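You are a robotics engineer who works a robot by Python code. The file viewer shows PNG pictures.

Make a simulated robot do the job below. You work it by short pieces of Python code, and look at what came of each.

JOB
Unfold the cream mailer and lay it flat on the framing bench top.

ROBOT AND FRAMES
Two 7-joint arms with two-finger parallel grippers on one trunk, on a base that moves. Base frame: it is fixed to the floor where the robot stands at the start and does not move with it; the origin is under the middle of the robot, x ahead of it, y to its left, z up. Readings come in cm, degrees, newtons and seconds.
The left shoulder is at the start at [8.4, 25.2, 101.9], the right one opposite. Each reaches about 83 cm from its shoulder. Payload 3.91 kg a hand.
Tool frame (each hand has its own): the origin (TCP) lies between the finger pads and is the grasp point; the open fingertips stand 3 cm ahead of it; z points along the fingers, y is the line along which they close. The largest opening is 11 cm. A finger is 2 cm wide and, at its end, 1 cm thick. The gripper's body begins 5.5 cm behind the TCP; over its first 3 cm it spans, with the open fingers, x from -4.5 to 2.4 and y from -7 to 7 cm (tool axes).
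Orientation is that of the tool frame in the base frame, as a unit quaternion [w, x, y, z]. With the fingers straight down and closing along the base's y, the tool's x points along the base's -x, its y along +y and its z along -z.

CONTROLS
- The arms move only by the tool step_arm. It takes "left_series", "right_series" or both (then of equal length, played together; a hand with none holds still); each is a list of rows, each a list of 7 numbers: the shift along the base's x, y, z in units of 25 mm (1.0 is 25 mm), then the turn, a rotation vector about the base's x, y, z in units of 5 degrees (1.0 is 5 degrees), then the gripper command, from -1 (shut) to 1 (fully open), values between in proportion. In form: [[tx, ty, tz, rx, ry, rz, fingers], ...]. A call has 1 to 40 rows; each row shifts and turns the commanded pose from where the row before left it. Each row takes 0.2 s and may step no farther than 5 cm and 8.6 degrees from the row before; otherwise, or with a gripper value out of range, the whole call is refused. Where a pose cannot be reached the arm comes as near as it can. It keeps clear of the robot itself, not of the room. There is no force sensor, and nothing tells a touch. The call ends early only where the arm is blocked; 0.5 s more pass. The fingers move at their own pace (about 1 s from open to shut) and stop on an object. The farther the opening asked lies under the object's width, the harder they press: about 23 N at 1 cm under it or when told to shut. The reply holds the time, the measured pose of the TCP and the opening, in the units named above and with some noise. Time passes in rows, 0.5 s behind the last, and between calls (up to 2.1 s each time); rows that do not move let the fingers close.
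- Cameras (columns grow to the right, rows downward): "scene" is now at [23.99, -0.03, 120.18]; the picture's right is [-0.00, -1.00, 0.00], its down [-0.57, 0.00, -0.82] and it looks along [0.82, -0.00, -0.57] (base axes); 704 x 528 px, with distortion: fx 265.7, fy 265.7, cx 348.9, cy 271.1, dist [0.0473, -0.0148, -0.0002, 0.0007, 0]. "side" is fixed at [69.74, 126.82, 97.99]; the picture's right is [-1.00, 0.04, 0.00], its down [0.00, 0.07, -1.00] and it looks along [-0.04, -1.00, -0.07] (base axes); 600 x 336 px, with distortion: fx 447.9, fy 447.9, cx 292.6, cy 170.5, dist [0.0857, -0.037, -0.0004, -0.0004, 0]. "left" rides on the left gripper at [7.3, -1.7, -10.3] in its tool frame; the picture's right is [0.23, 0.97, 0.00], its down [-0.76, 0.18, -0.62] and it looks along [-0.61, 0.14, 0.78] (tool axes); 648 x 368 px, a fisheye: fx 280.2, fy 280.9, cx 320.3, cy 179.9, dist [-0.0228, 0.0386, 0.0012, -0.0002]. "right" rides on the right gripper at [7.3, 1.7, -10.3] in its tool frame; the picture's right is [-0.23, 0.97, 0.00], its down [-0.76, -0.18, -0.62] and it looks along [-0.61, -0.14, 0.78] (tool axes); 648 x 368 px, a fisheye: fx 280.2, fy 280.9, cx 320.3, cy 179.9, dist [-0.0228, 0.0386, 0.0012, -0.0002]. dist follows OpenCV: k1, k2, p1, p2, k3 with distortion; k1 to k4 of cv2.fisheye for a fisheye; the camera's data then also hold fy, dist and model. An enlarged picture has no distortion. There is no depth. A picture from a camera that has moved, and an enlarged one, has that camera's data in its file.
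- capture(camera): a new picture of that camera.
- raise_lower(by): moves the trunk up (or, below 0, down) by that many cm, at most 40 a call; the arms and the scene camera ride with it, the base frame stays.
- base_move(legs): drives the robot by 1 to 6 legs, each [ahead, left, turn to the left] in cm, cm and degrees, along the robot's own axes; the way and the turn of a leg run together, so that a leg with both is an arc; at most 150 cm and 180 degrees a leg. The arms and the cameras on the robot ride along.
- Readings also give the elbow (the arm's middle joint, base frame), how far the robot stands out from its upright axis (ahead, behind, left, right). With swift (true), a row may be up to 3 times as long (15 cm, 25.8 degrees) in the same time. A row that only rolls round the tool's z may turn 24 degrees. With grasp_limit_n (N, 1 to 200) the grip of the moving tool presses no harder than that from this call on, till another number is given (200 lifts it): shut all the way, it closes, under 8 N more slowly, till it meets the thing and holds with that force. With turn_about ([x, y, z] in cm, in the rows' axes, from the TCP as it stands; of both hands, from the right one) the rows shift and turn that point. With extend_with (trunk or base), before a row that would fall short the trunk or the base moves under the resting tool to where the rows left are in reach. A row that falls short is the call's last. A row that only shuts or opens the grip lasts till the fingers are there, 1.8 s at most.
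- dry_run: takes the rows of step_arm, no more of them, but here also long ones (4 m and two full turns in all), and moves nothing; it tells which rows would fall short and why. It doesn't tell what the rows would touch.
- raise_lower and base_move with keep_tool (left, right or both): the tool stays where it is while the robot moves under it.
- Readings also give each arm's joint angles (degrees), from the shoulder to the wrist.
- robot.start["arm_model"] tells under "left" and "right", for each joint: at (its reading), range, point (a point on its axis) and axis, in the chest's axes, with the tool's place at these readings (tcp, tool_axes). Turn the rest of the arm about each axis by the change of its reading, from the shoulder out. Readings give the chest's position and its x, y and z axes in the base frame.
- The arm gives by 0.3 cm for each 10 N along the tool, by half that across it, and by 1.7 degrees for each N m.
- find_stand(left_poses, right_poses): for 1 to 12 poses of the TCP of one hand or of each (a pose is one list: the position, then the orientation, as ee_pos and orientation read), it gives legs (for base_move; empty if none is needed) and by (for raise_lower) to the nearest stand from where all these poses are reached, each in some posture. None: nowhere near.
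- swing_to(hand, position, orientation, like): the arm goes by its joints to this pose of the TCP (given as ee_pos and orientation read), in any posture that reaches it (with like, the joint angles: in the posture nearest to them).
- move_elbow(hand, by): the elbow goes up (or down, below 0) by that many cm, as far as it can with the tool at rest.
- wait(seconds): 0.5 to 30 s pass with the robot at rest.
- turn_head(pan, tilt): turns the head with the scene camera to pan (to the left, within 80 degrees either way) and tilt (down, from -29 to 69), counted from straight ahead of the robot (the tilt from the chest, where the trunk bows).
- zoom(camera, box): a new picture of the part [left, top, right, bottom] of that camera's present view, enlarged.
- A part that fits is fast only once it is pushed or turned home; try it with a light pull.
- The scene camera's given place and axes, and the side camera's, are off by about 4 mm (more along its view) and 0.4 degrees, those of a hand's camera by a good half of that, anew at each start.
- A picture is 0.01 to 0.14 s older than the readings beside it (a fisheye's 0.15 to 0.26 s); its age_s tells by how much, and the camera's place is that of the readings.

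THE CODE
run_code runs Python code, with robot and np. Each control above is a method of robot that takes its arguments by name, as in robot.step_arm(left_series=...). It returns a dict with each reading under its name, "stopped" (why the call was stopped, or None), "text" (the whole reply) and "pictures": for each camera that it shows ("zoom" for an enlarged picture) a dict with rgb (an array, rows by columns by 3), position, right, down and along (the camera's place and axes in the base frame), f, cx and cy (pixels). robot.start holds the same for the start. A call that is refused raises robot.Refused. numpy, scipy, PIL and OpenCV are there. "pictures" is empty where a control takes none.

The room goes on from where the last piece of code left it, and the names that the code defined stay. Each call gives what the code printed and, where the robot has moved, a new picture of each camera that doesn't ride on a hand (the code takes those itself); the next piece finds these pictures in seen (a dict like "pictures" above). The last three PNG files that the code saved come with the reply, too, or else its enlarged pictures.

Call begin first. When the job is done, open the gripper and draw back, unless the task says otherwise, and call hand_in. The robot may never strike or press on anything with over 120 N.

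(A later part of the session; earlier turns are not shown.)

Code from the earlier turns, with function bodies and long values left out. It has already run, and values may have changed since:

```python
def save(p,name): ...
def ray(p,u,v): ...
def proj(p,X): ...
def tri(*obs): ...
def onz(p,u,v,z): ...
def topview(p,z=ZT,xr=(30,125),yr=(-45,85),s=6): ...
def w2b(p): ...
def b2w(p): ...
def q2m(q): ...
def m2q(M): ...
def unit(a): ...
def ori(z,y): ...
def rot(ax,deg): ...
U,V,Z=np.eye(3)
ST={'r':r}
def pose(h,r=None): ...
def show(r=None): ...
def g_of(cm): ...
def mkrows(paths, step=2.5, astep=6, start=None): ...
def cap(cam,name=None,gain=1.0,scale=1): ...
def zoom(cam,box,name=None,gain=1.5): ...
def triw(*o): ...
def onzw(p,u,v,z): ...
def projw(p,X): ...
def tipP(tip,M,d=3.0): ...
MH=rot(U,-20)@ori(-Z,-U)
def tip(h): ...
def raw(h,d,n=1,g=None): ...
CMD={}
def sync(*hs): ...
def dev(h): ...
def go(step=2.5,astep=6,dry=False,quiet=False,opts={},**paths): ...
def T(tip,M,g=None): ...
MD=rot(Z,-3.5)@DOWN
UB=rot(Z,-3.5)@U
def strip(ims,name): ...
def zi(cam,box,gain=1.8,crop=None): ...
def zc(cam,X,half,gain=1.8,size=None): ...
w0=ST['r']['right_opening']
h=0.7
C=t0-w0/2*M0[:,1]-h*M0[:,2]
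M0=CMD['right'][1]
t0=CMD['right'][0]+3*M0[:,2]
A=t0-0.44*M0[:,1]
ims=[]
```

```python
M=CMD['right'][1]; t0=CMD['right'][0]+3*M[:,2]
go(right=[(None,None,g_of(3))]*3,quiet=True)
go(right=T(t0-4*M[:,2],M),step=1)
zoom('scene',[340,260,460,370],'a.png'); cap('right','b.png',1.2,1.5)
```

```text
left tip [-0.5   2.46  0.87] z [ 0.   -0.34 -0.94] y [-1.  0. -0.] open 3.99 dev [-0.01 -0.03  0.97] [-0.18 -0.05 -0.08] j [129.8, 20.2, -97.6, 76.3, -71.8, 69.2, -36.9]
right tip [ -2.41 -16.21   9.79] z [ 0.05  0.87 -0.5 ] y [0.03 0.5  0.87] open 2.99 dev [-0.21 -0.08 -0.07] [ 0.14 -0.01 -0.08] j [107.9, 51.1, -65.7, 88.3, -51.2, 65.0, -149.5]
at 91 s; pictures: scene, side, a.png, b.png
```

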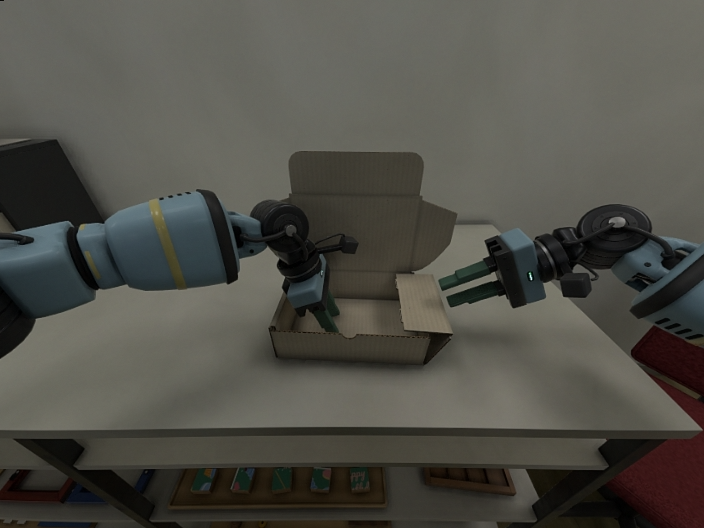

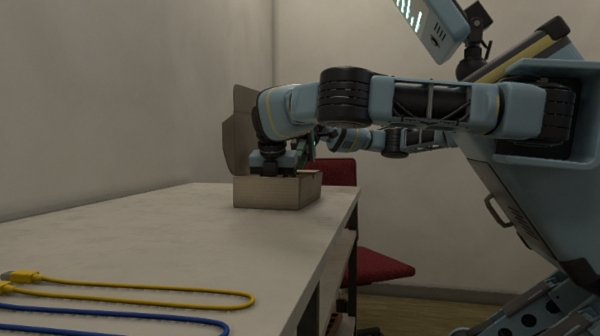

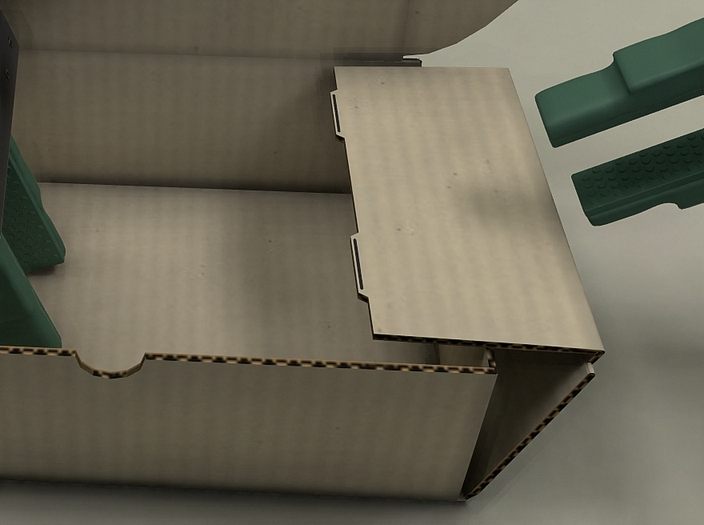

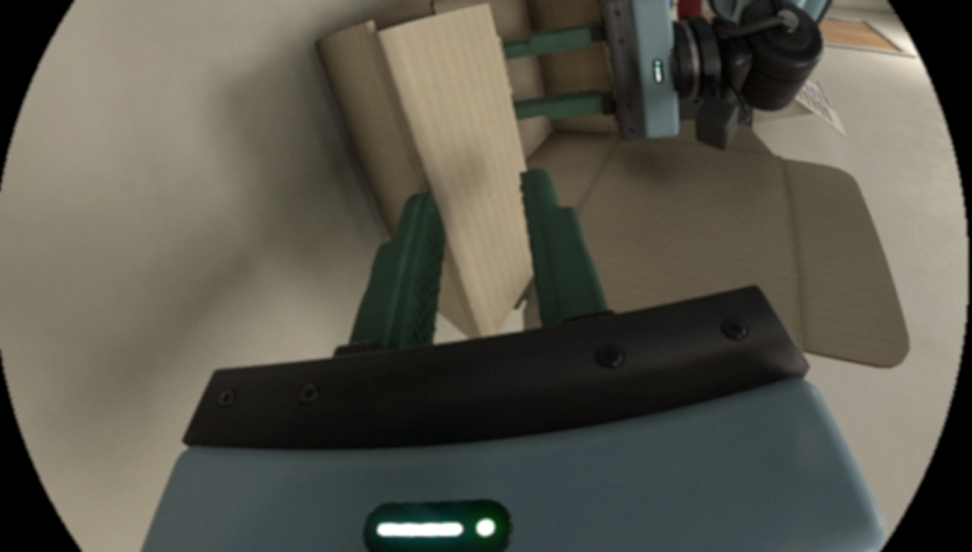

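```python
MS=rot(Z,-3.5)@rot(U,22)@ori(-Z,U)
go(right=[T([-6,-17,15],rot(UB,30)@MD,g_of(1)),T([-6,-15,15],MS,-1),T([-3.2,-7,11],MS),T([-3.2,-6.0,6.2],MS)],step=2)
zoom('scene',[280,200,480,370],'a.png'); cap('right','b.png',1.2,1.5)
```

```text
left tip [-0.5   2.46  0.87] z [ 0.   -0.34 -0.94] y [-1.  0. -0.] open 3.99 dev [-0.01 -0.03  0.97] [-0.18 -0.05 -0.08] j [129.7, 20.2, -97.7, 76.3, -71.8, 69.1, -36.9]
right tip [-3.11 -6.18  6.08] z [ 0.03  0.37 -0.93] y [ 1.   -0.07  0.  ] open 0.0 dev [ 0.08 -0.17 -0.12] [-0.02 -0.18 -0.26] j [131.4, 29.1, -91.0, 87.4, -73.4, 73.4, -29.4]
at 98 s; pictures: scene, side, a.png, b.png
```

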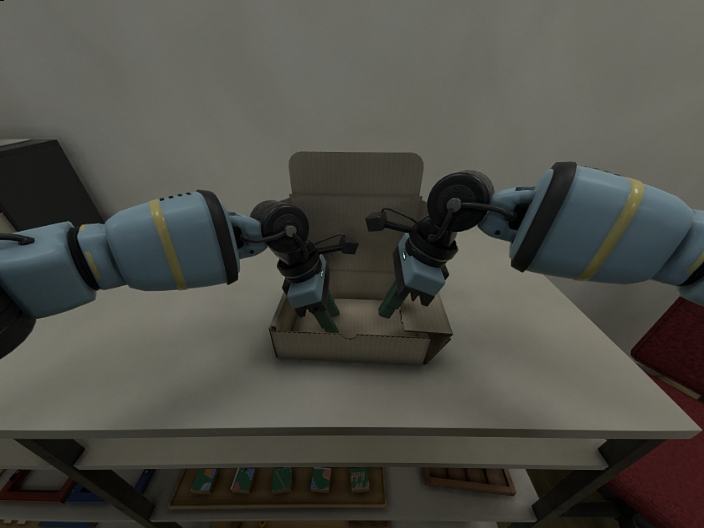

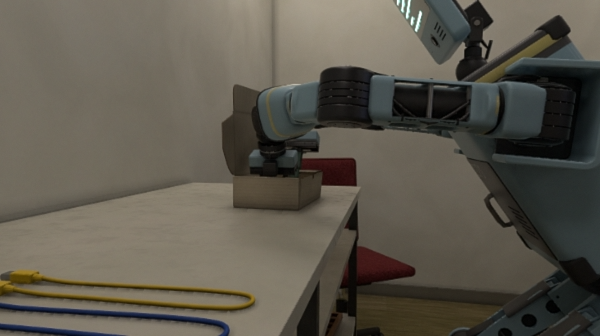

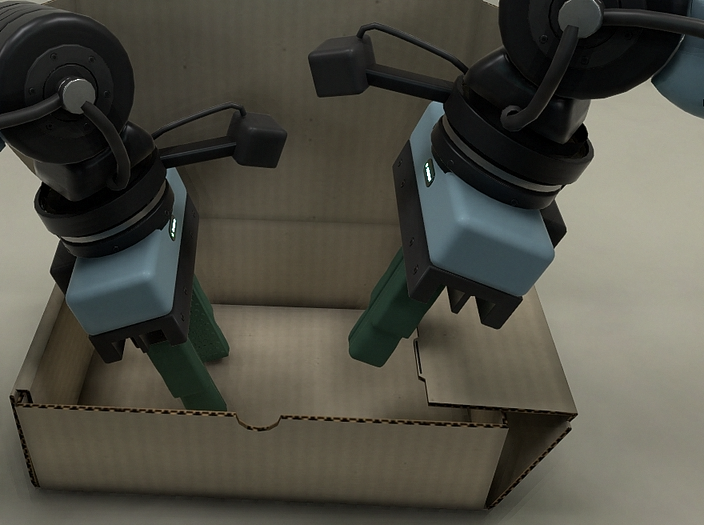

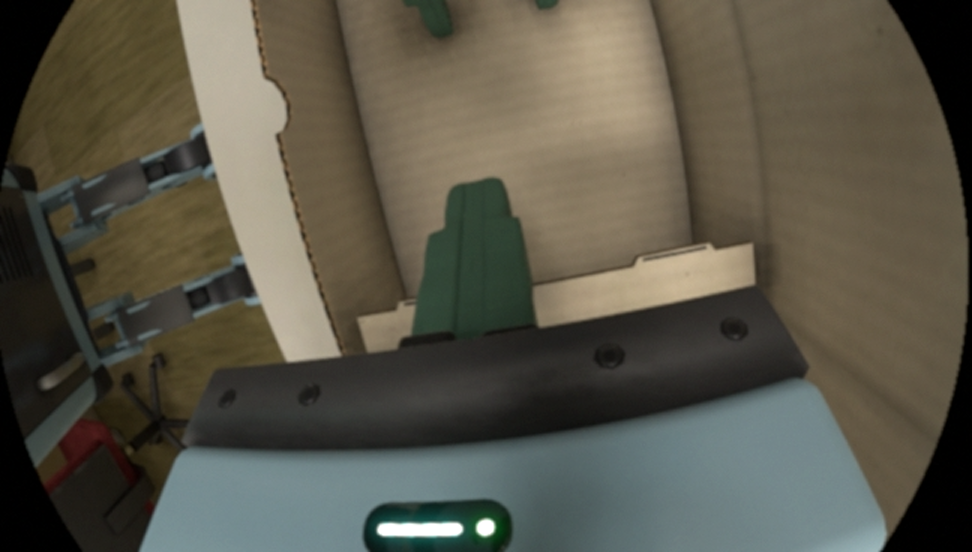

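```python
def MSa(a): return rot(Z,-3.5)@rot(U,a)@ori(-Z,U)
go(right=[T([-3.2,-7.2,6.2],MSa(22)),T([-3.3,-9.2,7.5],MSa(15)),T([-3.4,-11,8.0],MSa(6))],step=0.7,astep=3)
zoom('scene',[340,230,490,370],'a.png')
go(right=[T([-3.6,-14.5,8.0],MSa(0))],step=0.7,astep=3)
zoom('scene',[340,230,490,370],'b.png')
```

```text
left tip [-0.5   2.46  0.87] z [ 0.   -0.34 -0.94] y [-1.  0. -0.] open 3.99 dev [-0.01 -0.03  0.97] [-0.18 -0.05 -0.08] j [129.1, 20.1, -97.9, 76.1, -71.9, 68.7, -37.1]
right tip [ -3.38 -11.05   7.74] z [ 0.01  0.11 -0.99] y [ 1.   -0.07  0.01] open 0.0 dev [ 0.   -0.05 -0.26] [ 0.11 -0.36 -0.26] j [137.4, 26.9, -95.6, 85.1, -75.5, 86.1, -28.7]
left tip [-0.5   2.46  0.87] z [ 0.   -0.34 -0.94] y [-1.  0. -0.] open 3.99 dev [-0.01 -0.03  0.97] [-0.18 -0.05 -0.08] j [129.1, 20.1, -97.9, 76.1, -71.9, 68.7, -37.1]
right tip [ -3.54 -14.66   7.74] z [-0. -0. -1.] y [ 1.   -0.07 -0.  ] open 0.0 dev [ 0.07 -0.16 -0.26] [-0.01  0.16 -0.38] j [138.8, 28.5, -97.5, 85.6, -77.0, 90.7, -30.1]
at 102 s; pictures: scene, side, a.png, b.png
```

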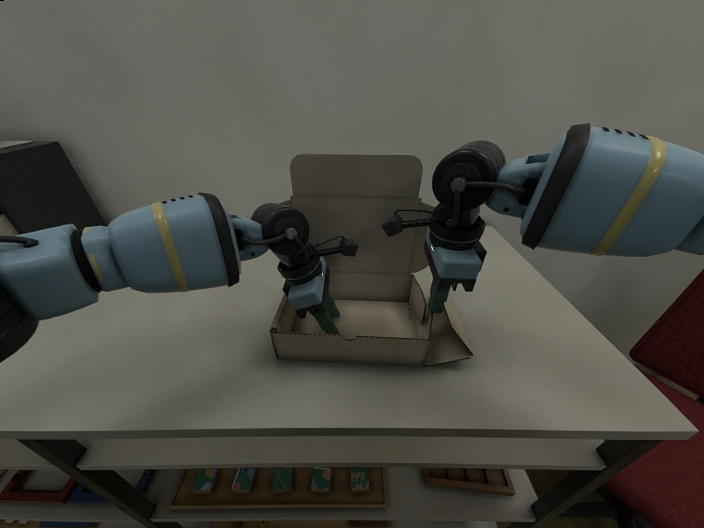

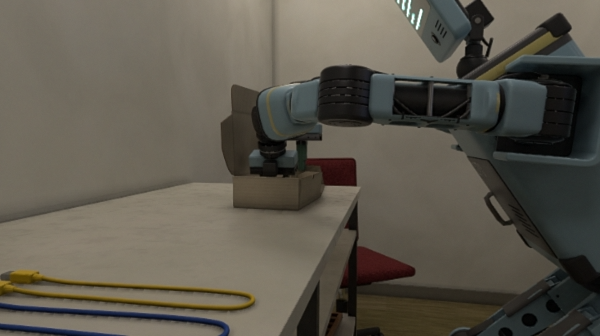

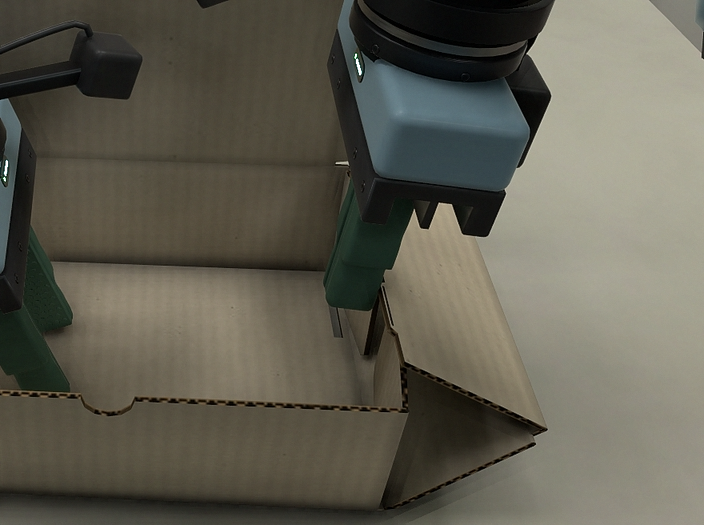

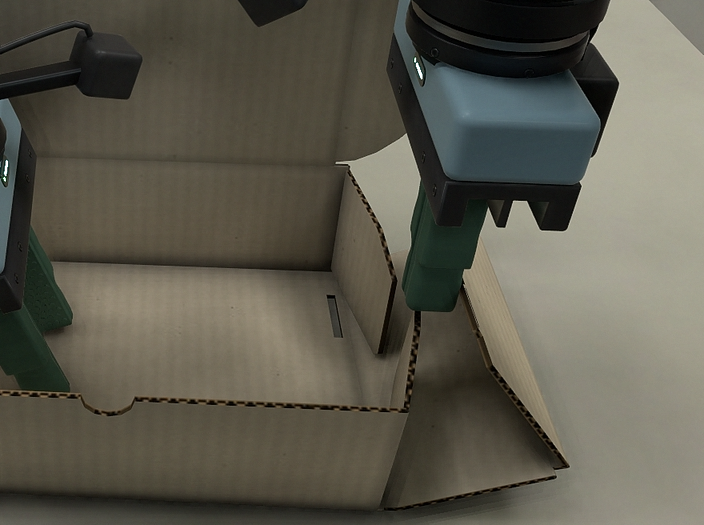

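```python
go(right=[T([-3.6,-15.3,6.8],MSa(0)),T([-3.6,-16.3,5.0],MSa(0)),T([-3.7,-19,4.2],MSa(0))],step=0.7,astep=3)
zoom('scene',[370,240,530,380],'a.png')
go(right=[T([-3.9,-22,3.8],MSa(0))],step=0.7,astep=3)
zoom('scene',[370,240,530,380],'b.png')
```

```text
left tip [-0.51  2.46  0.87] z [ 0.   -0.34 -0.94] y [-1. -0. -0.] open 4.02 dev [-0.03 -0.04  0.97] [ 0.01 -0.14  0.19] j [129.1, 20.1, -97.9, 76.1, -72.0, 68.7, -36.9]
right tip [ -3.66 -19.09   3.88] z [ 0. -0. -1.] y [ 1.   -0.06  0.  ] open 0.0 dev [ 0.04 -0.09 -0.32] [-0.07 -0.09 -0.06] j [135.6, 34.9, -99.0, 89.6, -80.7, 87.8, -32.9]
left tip [-0.5   2.45  0.87] z [ 0.   -0.34 -0.94] y [-1. -0. -0.] open 4.02 dev [-0.01 -0.05  0.97] [ 0.01 -0.14  0.19] j [128.3, 19.9, -98.2, 75.8, -72.2, 68.2, -37.2]
right tip [ -3.82 -22.02   3.48] z [ 0. -0. -1.] y [ 1.   -0.06  0.  ] open 0.0 dev [ 0.08 -0.01 -0.32] [-0.07 -0.09 -0.22] j [134.5, 39.0, -99.7, 91.0, -81.9, 87.2, -35.5]
at 106 s; pictures: scene, side, a.png, b.png
```

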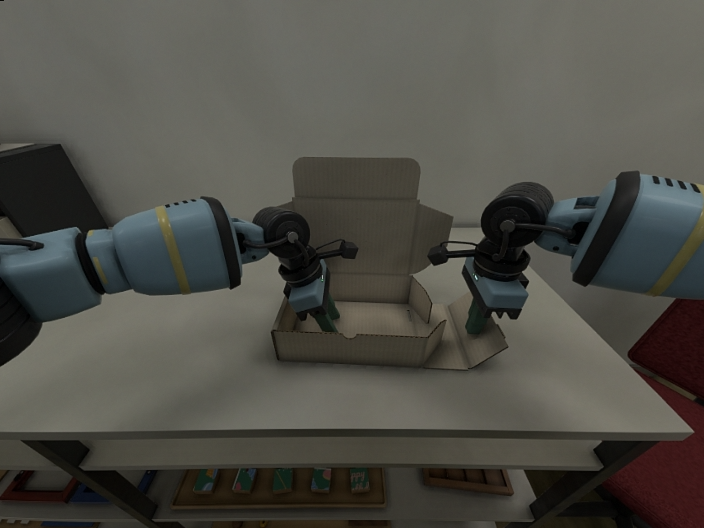

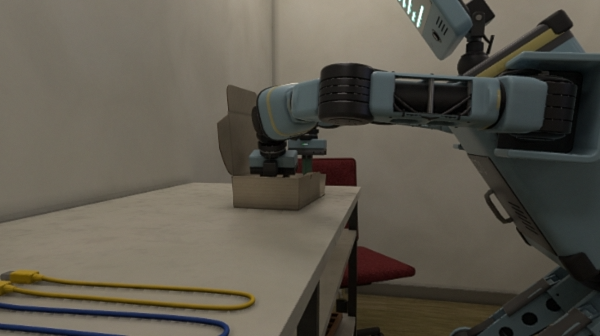

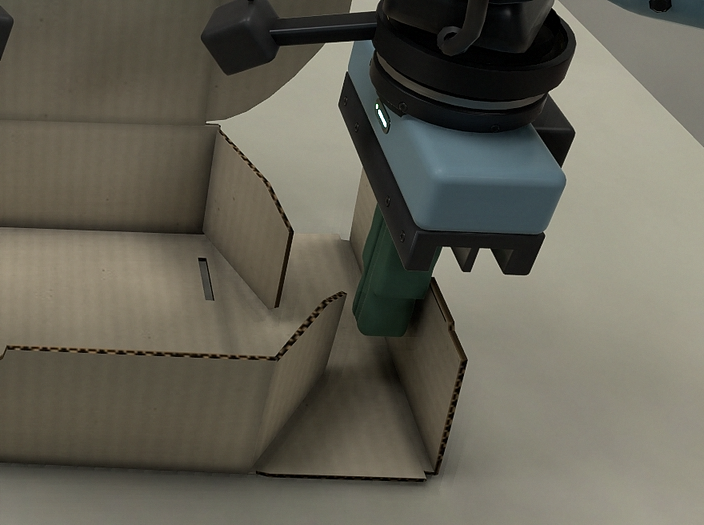

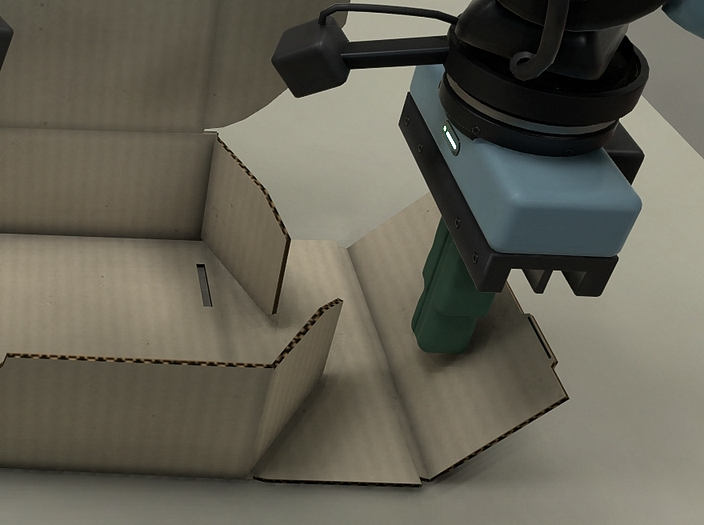

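```python
go(right=[T([-3.9,-23.5,2.2],MSa(0)),T([-3.9,-24.2,0.9],MSa(0)),T([-3.9,-24.2,0.3],MSa(0))],step=0.6)
zoom('scene',[370,250,540,385],'a.png')
ST['r']=robot.wait(seconds=3)
go(right=[T([-3.9,-24.2,9],MSa(0))],step=1.5)
zoom('scene',[370,250,540,385],'b.png')
ST['r']=robot.wait(seconds=5)
zoom('scene',[370,250,540,385],'c.png')
```

```text
left tip [-0.51  2.44  0.88] z [ 0.01 -0.35 -0.94] y [-1. -0. -0.] open 4.02 dev [-0.02 -0.05  0.97] [-0.24 -0.24  0.28] j [128.2, 19.9, -98.2, 75.7, -72.2, 68.1, -37.3]
right tip [ -3.79 -24.34   0.39] z [ 0.01 -0.   -1.  ] y [ 1.   -0.06  0.01] open 0.0 dev [ 0.08 -0.13  0.09] [-0.19 -0.59 -0.06] j [131.6, 41.8, -100.6, 91.6, -84.6, 84.4, -37.6]
left tip [-0.5   2.45  0.87] z [ 0.   -0.34 -0.94] y [-1. -0. -0.] open 4.02 dev [-0.01 -0.05  0.97] [ 0.01 -0.14  0.19] j [128.5, 20.0, -98.1, 75.9, -72.1, 68.3, -37.2]
right tip [ -3.75 -24.41   8.82] z [ 0.   -0.01 -1.  ] y [ 1.   -0.06  0.  ] open 0.0 dev [ 0.14 -0.19 -0.18] [-0.31 -0.19 -0.06] j [139.7, 41.1, -97.8, 89.3, -78.4, 92.9, -38.9]
at 118 s; pictures: scene, side, a.png, b.png, c.png
```

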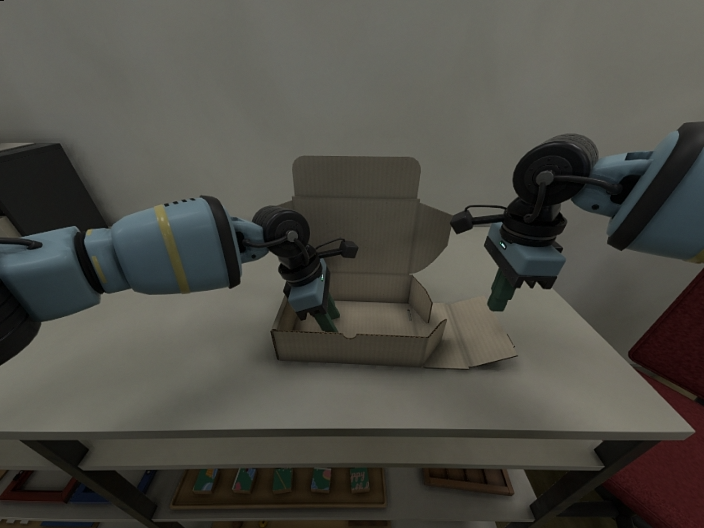

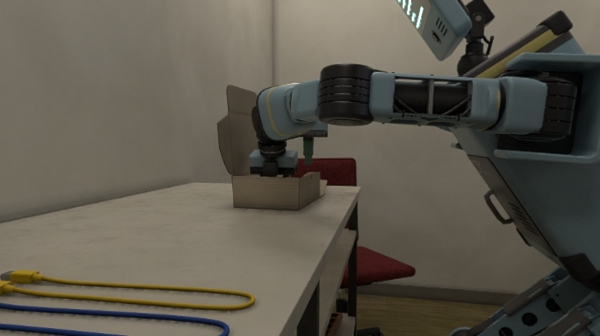

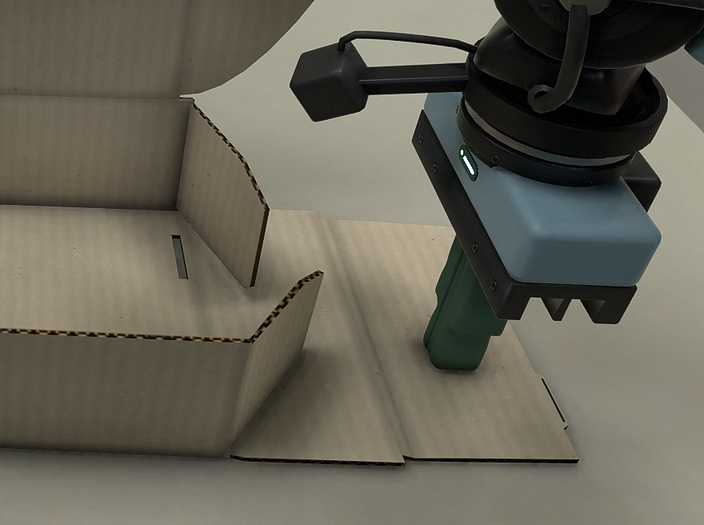

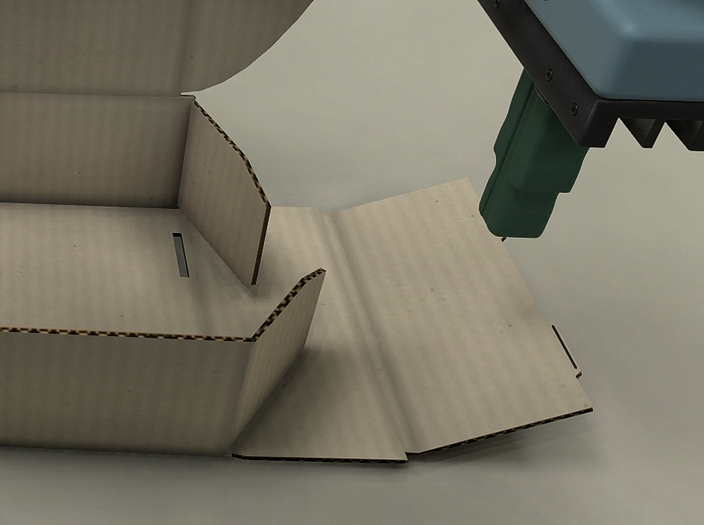

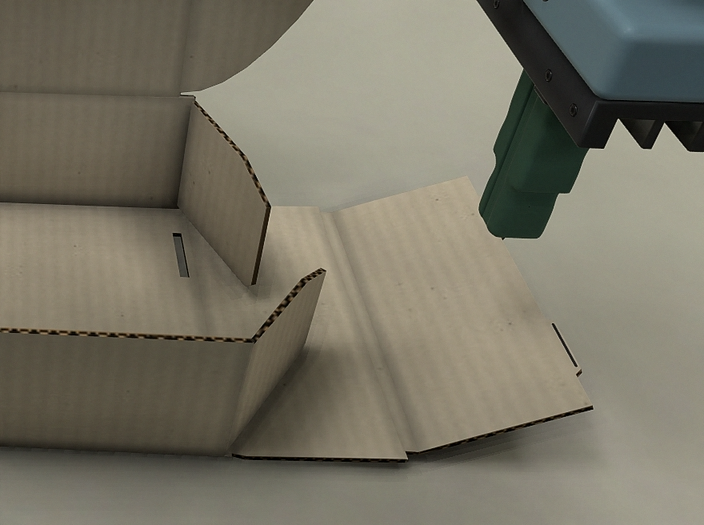

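```python
go(left=[T([-0.5,2.5,2],MH),T([-3,4,12],MH),T([-6,12,13],MH),T([-6,12,13],MD,g_of(3)),T([-1,12.2,9.2],MD)],step=2)
p=cap('left','a.png',1.2,1.5)
PZ=zoom('left',[220,0,420,220],'c.png',1.2); zoom('scene',[255,250,445,370],'b.png')
```

```text
left tip [-1.23 12.16  9.45] z [-0.01 -0.   -1.  ] y [ 0.06  1.   -0.  ] open 3.02 dev [-0.21 -0.04  0.25] [-0.03  0.34  0.22] j [135.3, 22.9, -91.4, 76.7, -80.3, 95.5, -128.9]
right tip [ -3.79 -24.33   8.82] z [ 0.   -0.01 -1.  ] y [ 1.   -0.06  0.01] open 0.0 dev [ 0.1  -0.11 -0.18] [-0.38 -0.28 -0.06] j [139.4, 41.1, -97.5, 89.3, -78.6, 93.1, -38.8]
at 125 s; pictures: scene, side, a.png, c.png, b.png
```

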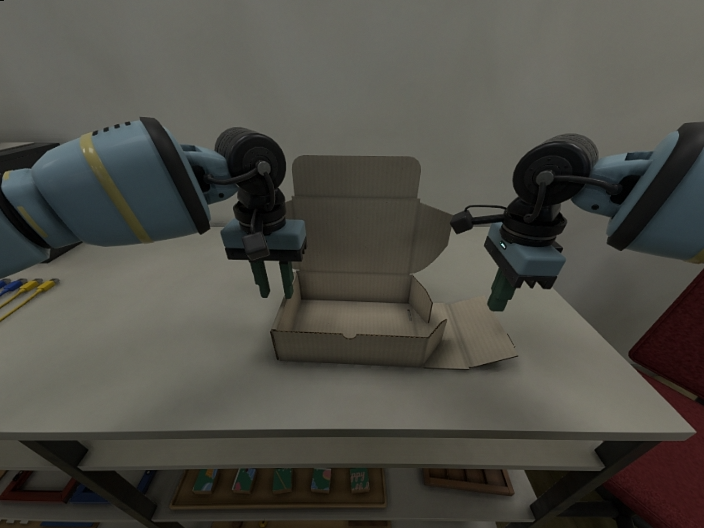

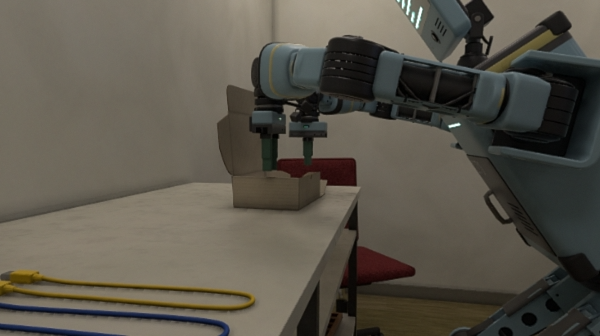

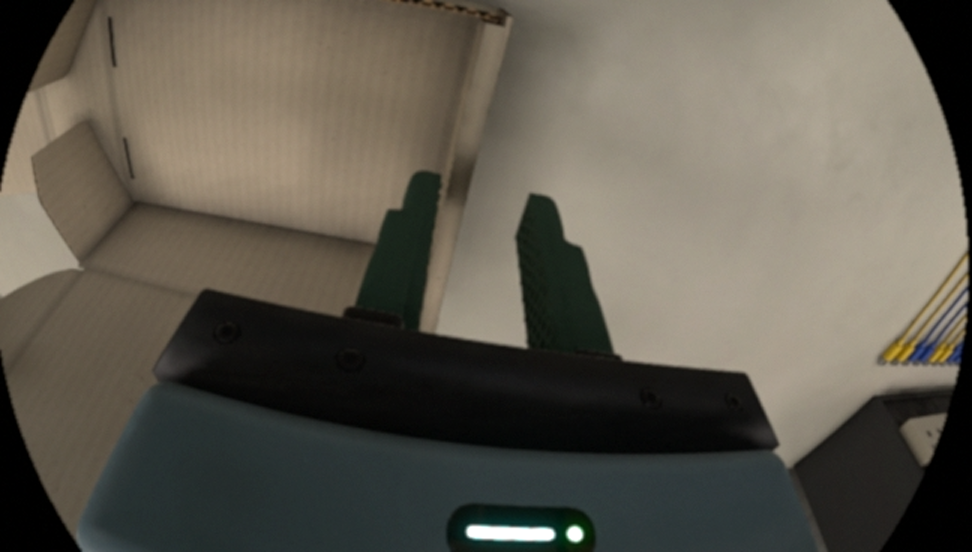

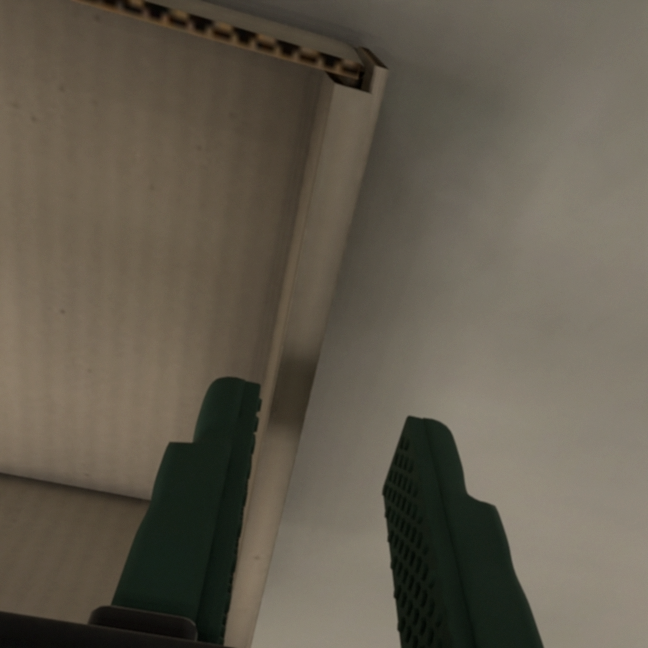

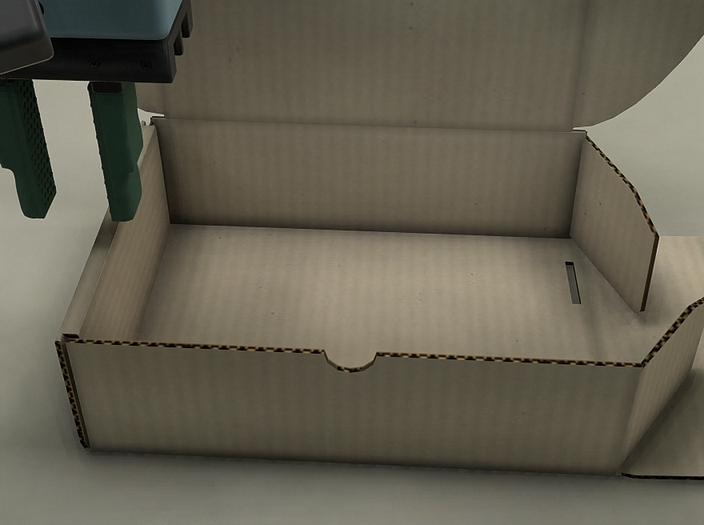

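```python
pts=[onzw(PZ,u,v,7.68) for u,v in [(334,86),(383,95),(222,640),(256,640)]]; print(np.array(pts))
a=(pts[0]+pts[1])/2;b=(pts[2]+pts[3])/2; vc=a[1]+(b[1]-a[1])*(-0.5-a[0])/(b[0]-a[0]); print(vc,np.degrees(np.arctan2(b[1]-a[1],b[0]-a[0])))
MHR=rot(U,20)@ori(-Z,U)
go(right=[T([-3.5,-20,13],MSa(5),g_of(4)),T([-2,-3,12],MHR),T([-0.8,-2.7,1.6],MHR)],step=2)
M=rot(UB,16)@MD
go(left=[T([-0.5,vc,8.6],M,g_of(2.5))],step=1)
zoom('scene',[220,180,420,370],'b.png')
```

```text
[[-7.39 11.3   7.68]
 [-7.41 12.2   7.68]
 [ 7.39 10.44  7.68]
 [ 7.21 11.48  7.68]]
11.38021359978139 -3.0637600587692173
left tip [-1.25 12.18  9.45] z [-0. -0. -1.] y [ 0.06  1.   -0.  ] open 3.02 dev [-0.24 -0.01  0.25] [-0.02  0.23  0.24] j [135.5, 22.9, -90.1, 76.8, -80.7, 96.6, -128.7]
right tip [-0.73 -2.89  1.53] z [ 0.    0.34 -0.94] y [1. 0. 0.] open 4.01 dev [ 0.06 -0.18 -0.07] [-0.11 -0.18  0.04] j [126.7, 20.4, -92.1, 76.7, -76.1, 73.0, -35.8]
left tip [-0.62 11.45  8.73] z [ 0.01  0.28 -0.96] y [0.05 0.96 0.28] open 2.49 dev [-0.11  0.07  0.13] [0.15 0.12 0.31] j [139.1, 12.6, -97.6, 70.1, -84.7, 103.8, -127.5]
right tip [-0.74 -2.81  1.4 ] z [ 0.    0.34 -0.94] y [ 1. -0.  0.] open 4.01 dev [ 0.06 -0.09 -0.19] [-0.38 -0.11 -0.02] j [127.3, 20.5, -92.0, 76.9, -75.9, 73.3, -35.6]
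at 130 s; pictures: scene, side, b.png
```

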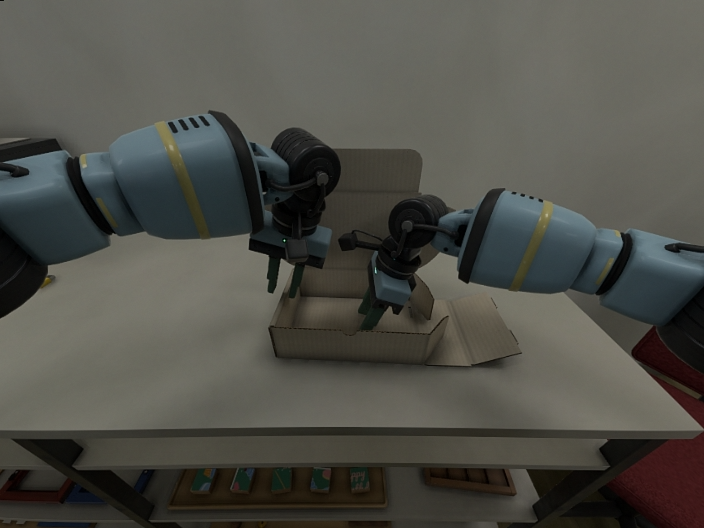

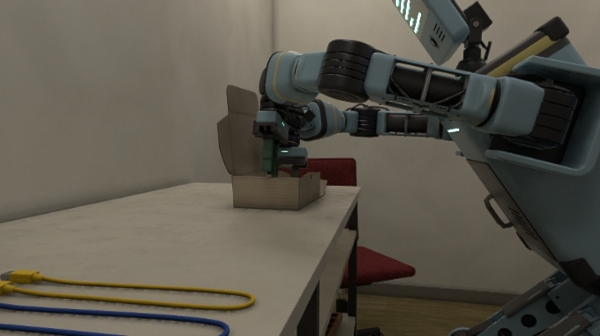

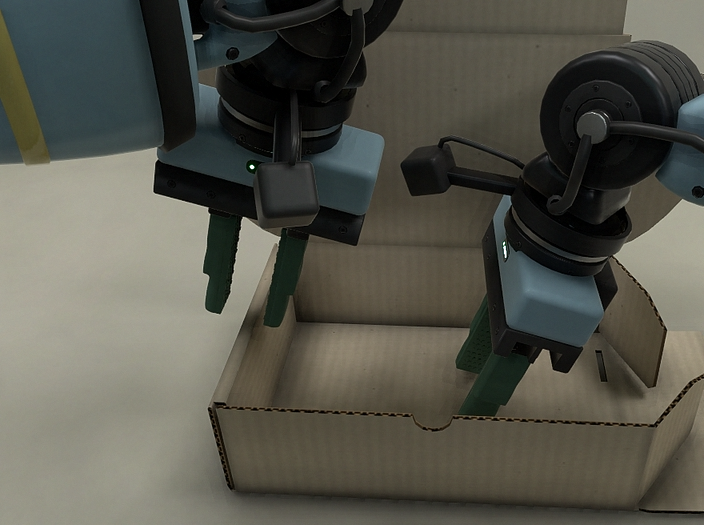

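```python
go(left=[T([-0.5,vc+0.05,6.7],M)],step=0.8,quiet=True)
go(left=[(None,None,-1)]*4,quiet=True)
go(right=[T([-0.8,-2.7,0.9],MHR),T([-0.8,-2.7,-0.2],MHR)],step=0.4)
w0=ST['r']['left_opening']; M0=CMD['left'][1]; t0=CMD['left'][0]+3*M0[:,2]
h=0.7; C=t0+w0/2*M0[:,1]-h*M0[:,2]; print(C)
BX=[258,290,308,345]
ims=[zi('scene',BX,2.0,crop=(100,500))]
for al,up in [(-10,0.1),(-4,0.2),(2,0.3),(6,0.4)]:
    M=rot(UB,-al)@MD; w=0.87+0.2*max(0,-al)/16
    go(left=T(C-w/2*M[:,1]+h*M[:,2]+up*Z,M),astep=3,quiet=True)
    d,a=dev('left'); print(al,tip('left'),d,a,ST['r']['left_opening'],'R',dev('right')[0])
    ims.append(zi('scene',BX,2.0,crop=(100,500)))
strip(ims,'a.png')
```

```text
left tip [-0.54 11.35  6.79] z [ 0.02  0.27 -0.96] y [0.05 0.96 0.27] open 1.08 dev [-0.03 -0.07  0.1 ] [-0.18 -0.02  0.29] j [137.3, 13.0, -98.2, 71.0, -85.8, 102.1, -126.9]
right tip [-0.75 -2.82  0.76] z [ 0.    0.35 -0.94] y [1.   0.   0.01] open 4.01 dev [ 0.04 -0.13  0.95] [ 0.23 -0.32  0.18] j [126.5, 20.6, -92.0, 76.9, -76.3, 72.6, -35.9]
[-0.48 11.76  7.52]
-10 [-0.72 11.49  6.85] [-0.22  0.1  -0.  ] [ 0.1  -0.09  0.28] 1.01 R [ 0.03 -0.13  0.95]
-4 [-0.7  11.35  6.88] [-0.21 -0.01 -0.11] [ 0.2  -0.3   0.21] 0.91 R [ 0.01 -0.1   0.95]
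2 [-0.76 11.29  7.06] [-0.26 -0.03 -0.08] [ 0.39 -0.15  0.24] 0.87 R [ 0.01 -0.08  0.97]
6 [-0.78 11.27  7.15] [-0.28 -0.   -0.11] [ 0.43 -0.07  0.09] 0.9 R [-0.07 -0.11  1.1 ]
at 137 s; pictures: scene, side, a.png
```

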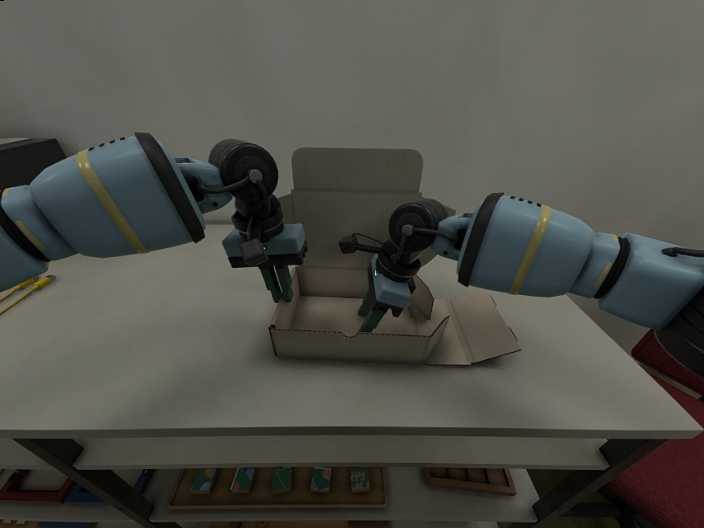

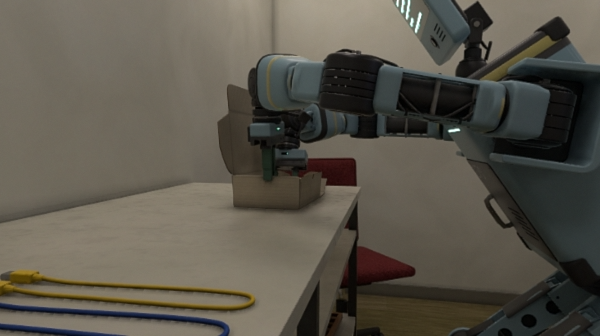

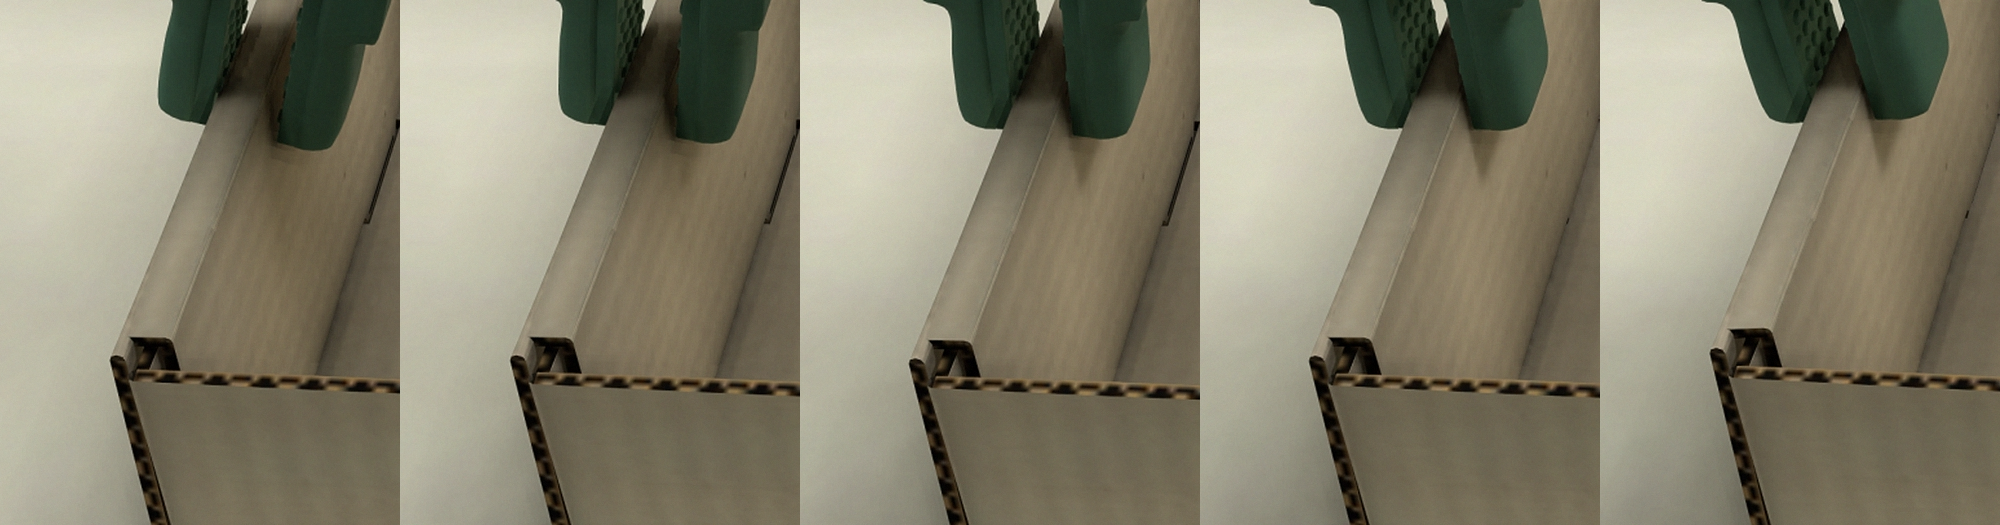

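```python
M0=CMD['left'][1]; t0=CMD['left'][0]+3*M0[:,2]; A=t0+0.44*M0[:,1]
ims=[]
for al,up in [(9,0),(12,0),(16,0)]:
    M=rot(UB,-al)@MD; w=0.88+0.01*(al-6)
    go(left=T(A-w/2*M[:,1]+up*Z,M),astep=3,quiet=True)
    d,a=dev('left'); print(al,tip('left'),d,a,ST['r']['left_opening'],'R',dev('right')[0])
    ims.append(zi('scene',BX,2.0,crop=(100,560)))
strip(ims,'a.png')
```

```text
9 [-0.71 11.34  7.15] [-0.2   0.08 -0.14] [ 0.42 -0.06  0.19] 0.94 R [-0.07 -0.11  1.11]
12 [-0.69 11.33  7.19] [-0.2   0.06 -0.13] [ 0.64 -0.26  0.29] 0.97 R [-0.09 -0.09  1.1 ]
16 [-0.83 11.23  7.22] [-0.32 -0.   -0.13] [ 0.3  -0.1   0.19] 1.0 R [-0.07 -0.1   1.11]
at 139 s; pictures: scene, side, a.png
```

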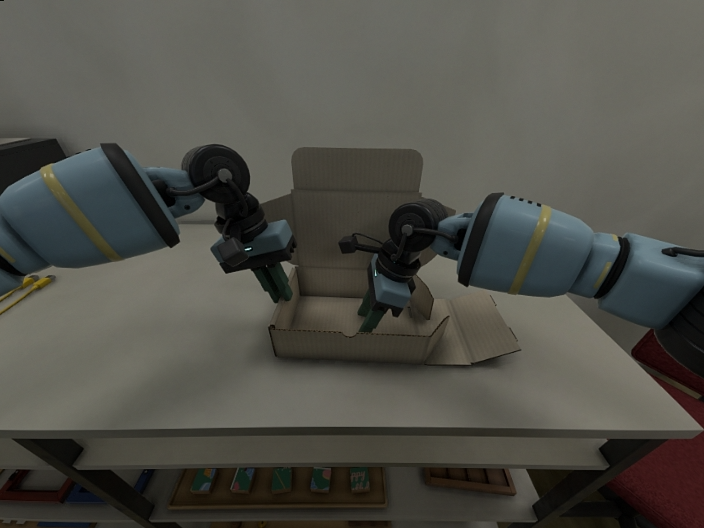

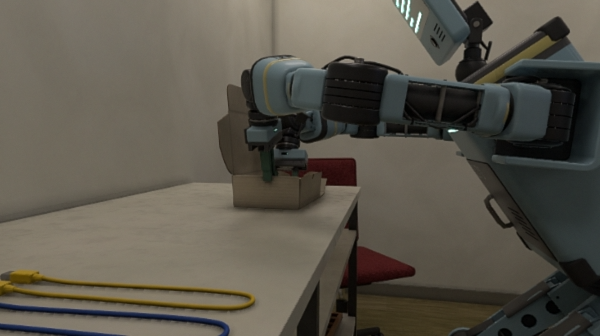

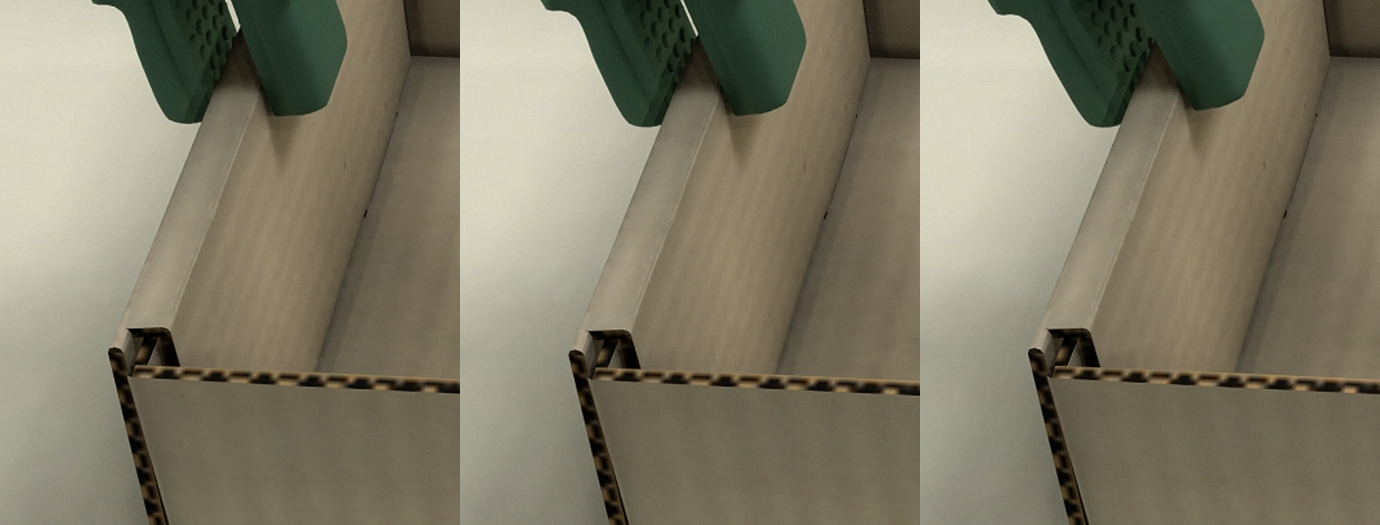

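```python
go(left=[(None,None,g_of(2.5))]*3,quiet=True)
go(right=[T([-0.8,-2.7,1.2],MHR)],step=0.5,quiet=True)
M=rot(UB,16)@MD
go(left=[T([-0.3,vc,8.3],MD),T([-0.3,vc,8.3],M),T([-0.3,vc+0.05,6.7],M)],step=1,quiet=True)
i0=zi('scene',BX,2.0,crop=(100,500))
go(left=[(None,None,-1)]*4,quiet=True)
go(right=[T([-0.8,-2.7,-0.45],MHR)],step=0.4)
w0=ST['r']['left_opening']; M0=CMD['left'][1]; t0=CMD['left'][0]+3*M0[:,2]
h=0.7; C=t0+w0/2*M0[:,1]-h*M0[:,2]; print(C)
ims=[i0]
for al,up in [(-10,0.2),(-4,0.35),(2,0.45),(6,0.55)]:
    M=rot(UB,-al)@MD; w=0.87+0.2*max(0,-al)/16
    go(left=T(C-w/2*M[:,1]+h*M[:,2]+up*Z-0.1*V*(al>-8),M),astep=3,quiet=True)
    d,a=dev('left'); print(al,tip('left'),d,a,ST['r']['left_opening'],'R',dev('right')[0])
    ims.append(zi('scene',BX,2.0,crop=(100,500)))
strip(ims,'a.png')
```

```text
left tip [-0.49 11.42  6.7 ] z [ 0.02  0.27 -0.96] y [0.05 0.96 0.27] open 1.1 dev [-0.19  0.01  0.01] [-0.42 -0.05  0.3 ] j [137.4, 12.8, -98.3, 70.4, -85.7, 101.8, -127.3]
right tip [-0.73 -2.82  0.74] z [ 0.    0.34 -0.94] y [1. 0. 0.] open 4.01 dev [ 0.06 -0.12  1.19] [ 0.03 -0.17  0.14] j [126.5, 20.5, -91.9, 76.8, -76.3, 72.6, -36.0]
[-0.28 11.77  7.52]
-10 [-0.44 11.27  6.86] [-0.14 -0.12 -0.08] [-0.24 -0.12  0.27] 0.94 R [ 0.06 -0.12  1.18]
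-4 [-0.59 11.25  6.93] [-0.29 -0.   -0.22] [-0.15 -0.21  0.21] 0.85 R [ 0.05 -0.09  1.21]
2 [-0.45 11.12  7.14] [-0.16 -0.12 -0.15] [ 0.52 -0.37  0.23] 0.81 R [-0.09 -0.09  1.34]
6 [-0.63 11.21  7.24] [-0.33  0.02 -0.18] [ 0.44 -0.18  0.21] 0.82 R [-0.09 -0.09  1.39]
at 149 s; pictures: scene, side, a.png
```

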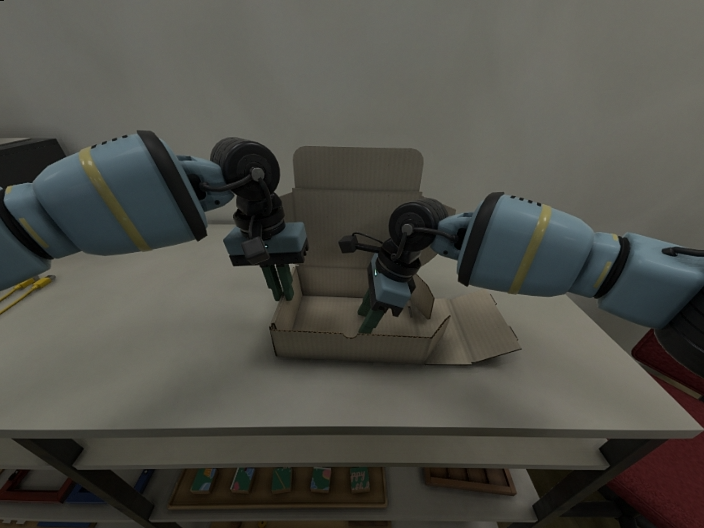

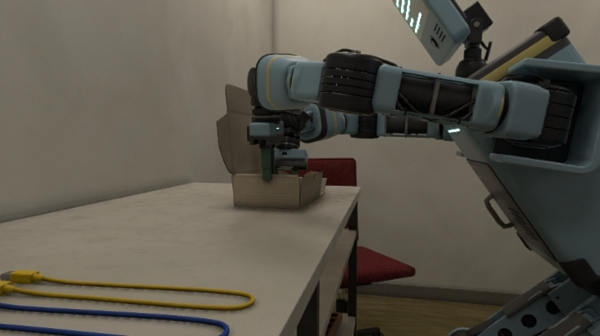

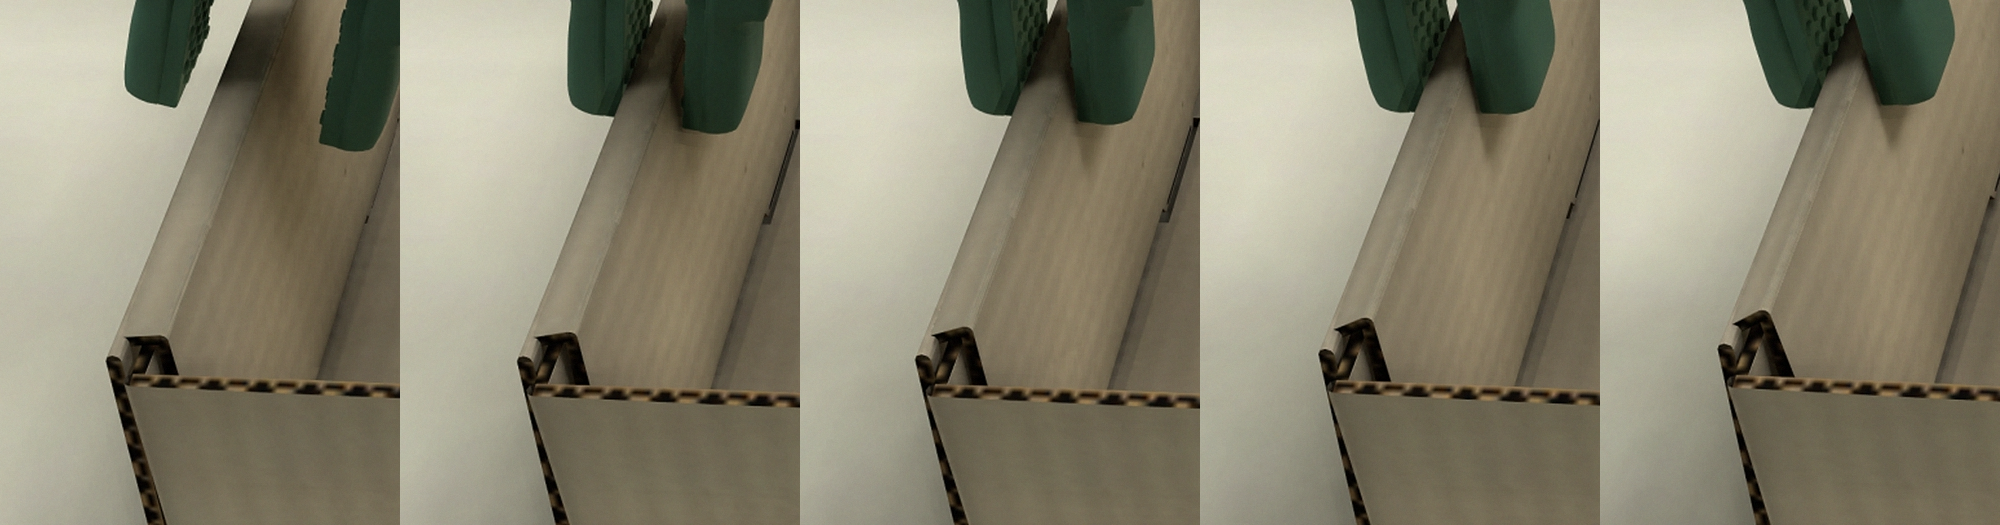

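```python
M0=CMD['left'][1]; t0=CMD['left'][0]+3*M0[:,2]; A=t0+0.44*M0[:,1]
ims=[]
for al,up in [(12,-0.05),(18,-0.1),(25,-0.15),(32,-0.2)]:
    M=rot(UB,-al)@MD; w=0.88+0.01*(al-6)
    go(left=T(A-w/2*M[:,1]+up*Z,M),astep=3,quiet=True)
    d,a=dev('left'); print(al,tip('left'),d,a,ST['r']['left_opening'],'R',dev('right')[0])
    ims.append(zi('scene',[255,280,325,345],2.0,crop=(100,580)))
strip(ims,'a.png')
```

```text
12 [-0.53 11.24  7.24] [-0.23  0.08 -0.18] [ 0.4  -0.17  0.26] 0.92 R [-0.09 -0.08  1.37]
18 [-0.46 11.23  7.27] [-0.17  0.06 -0.15] [ 0.92 -0.19  0.41] 0.98 R [-0.09 -0.07  1.34]
25 [-0.57 11.17  7.4 ] [-0.26  0.03 -0.04] [ 0.58 -0.04  0.18] 1.04 R [-0.09 -0.07  1.35]
32 [-0.62 11.17  7.36] [-0.32  0.01 -0.09] [ 0.89 -0.06  0.4 ] 1.06 R [-0.09 -0.07  1.31]
at 153 s; pictures: scene, side, a.png
```

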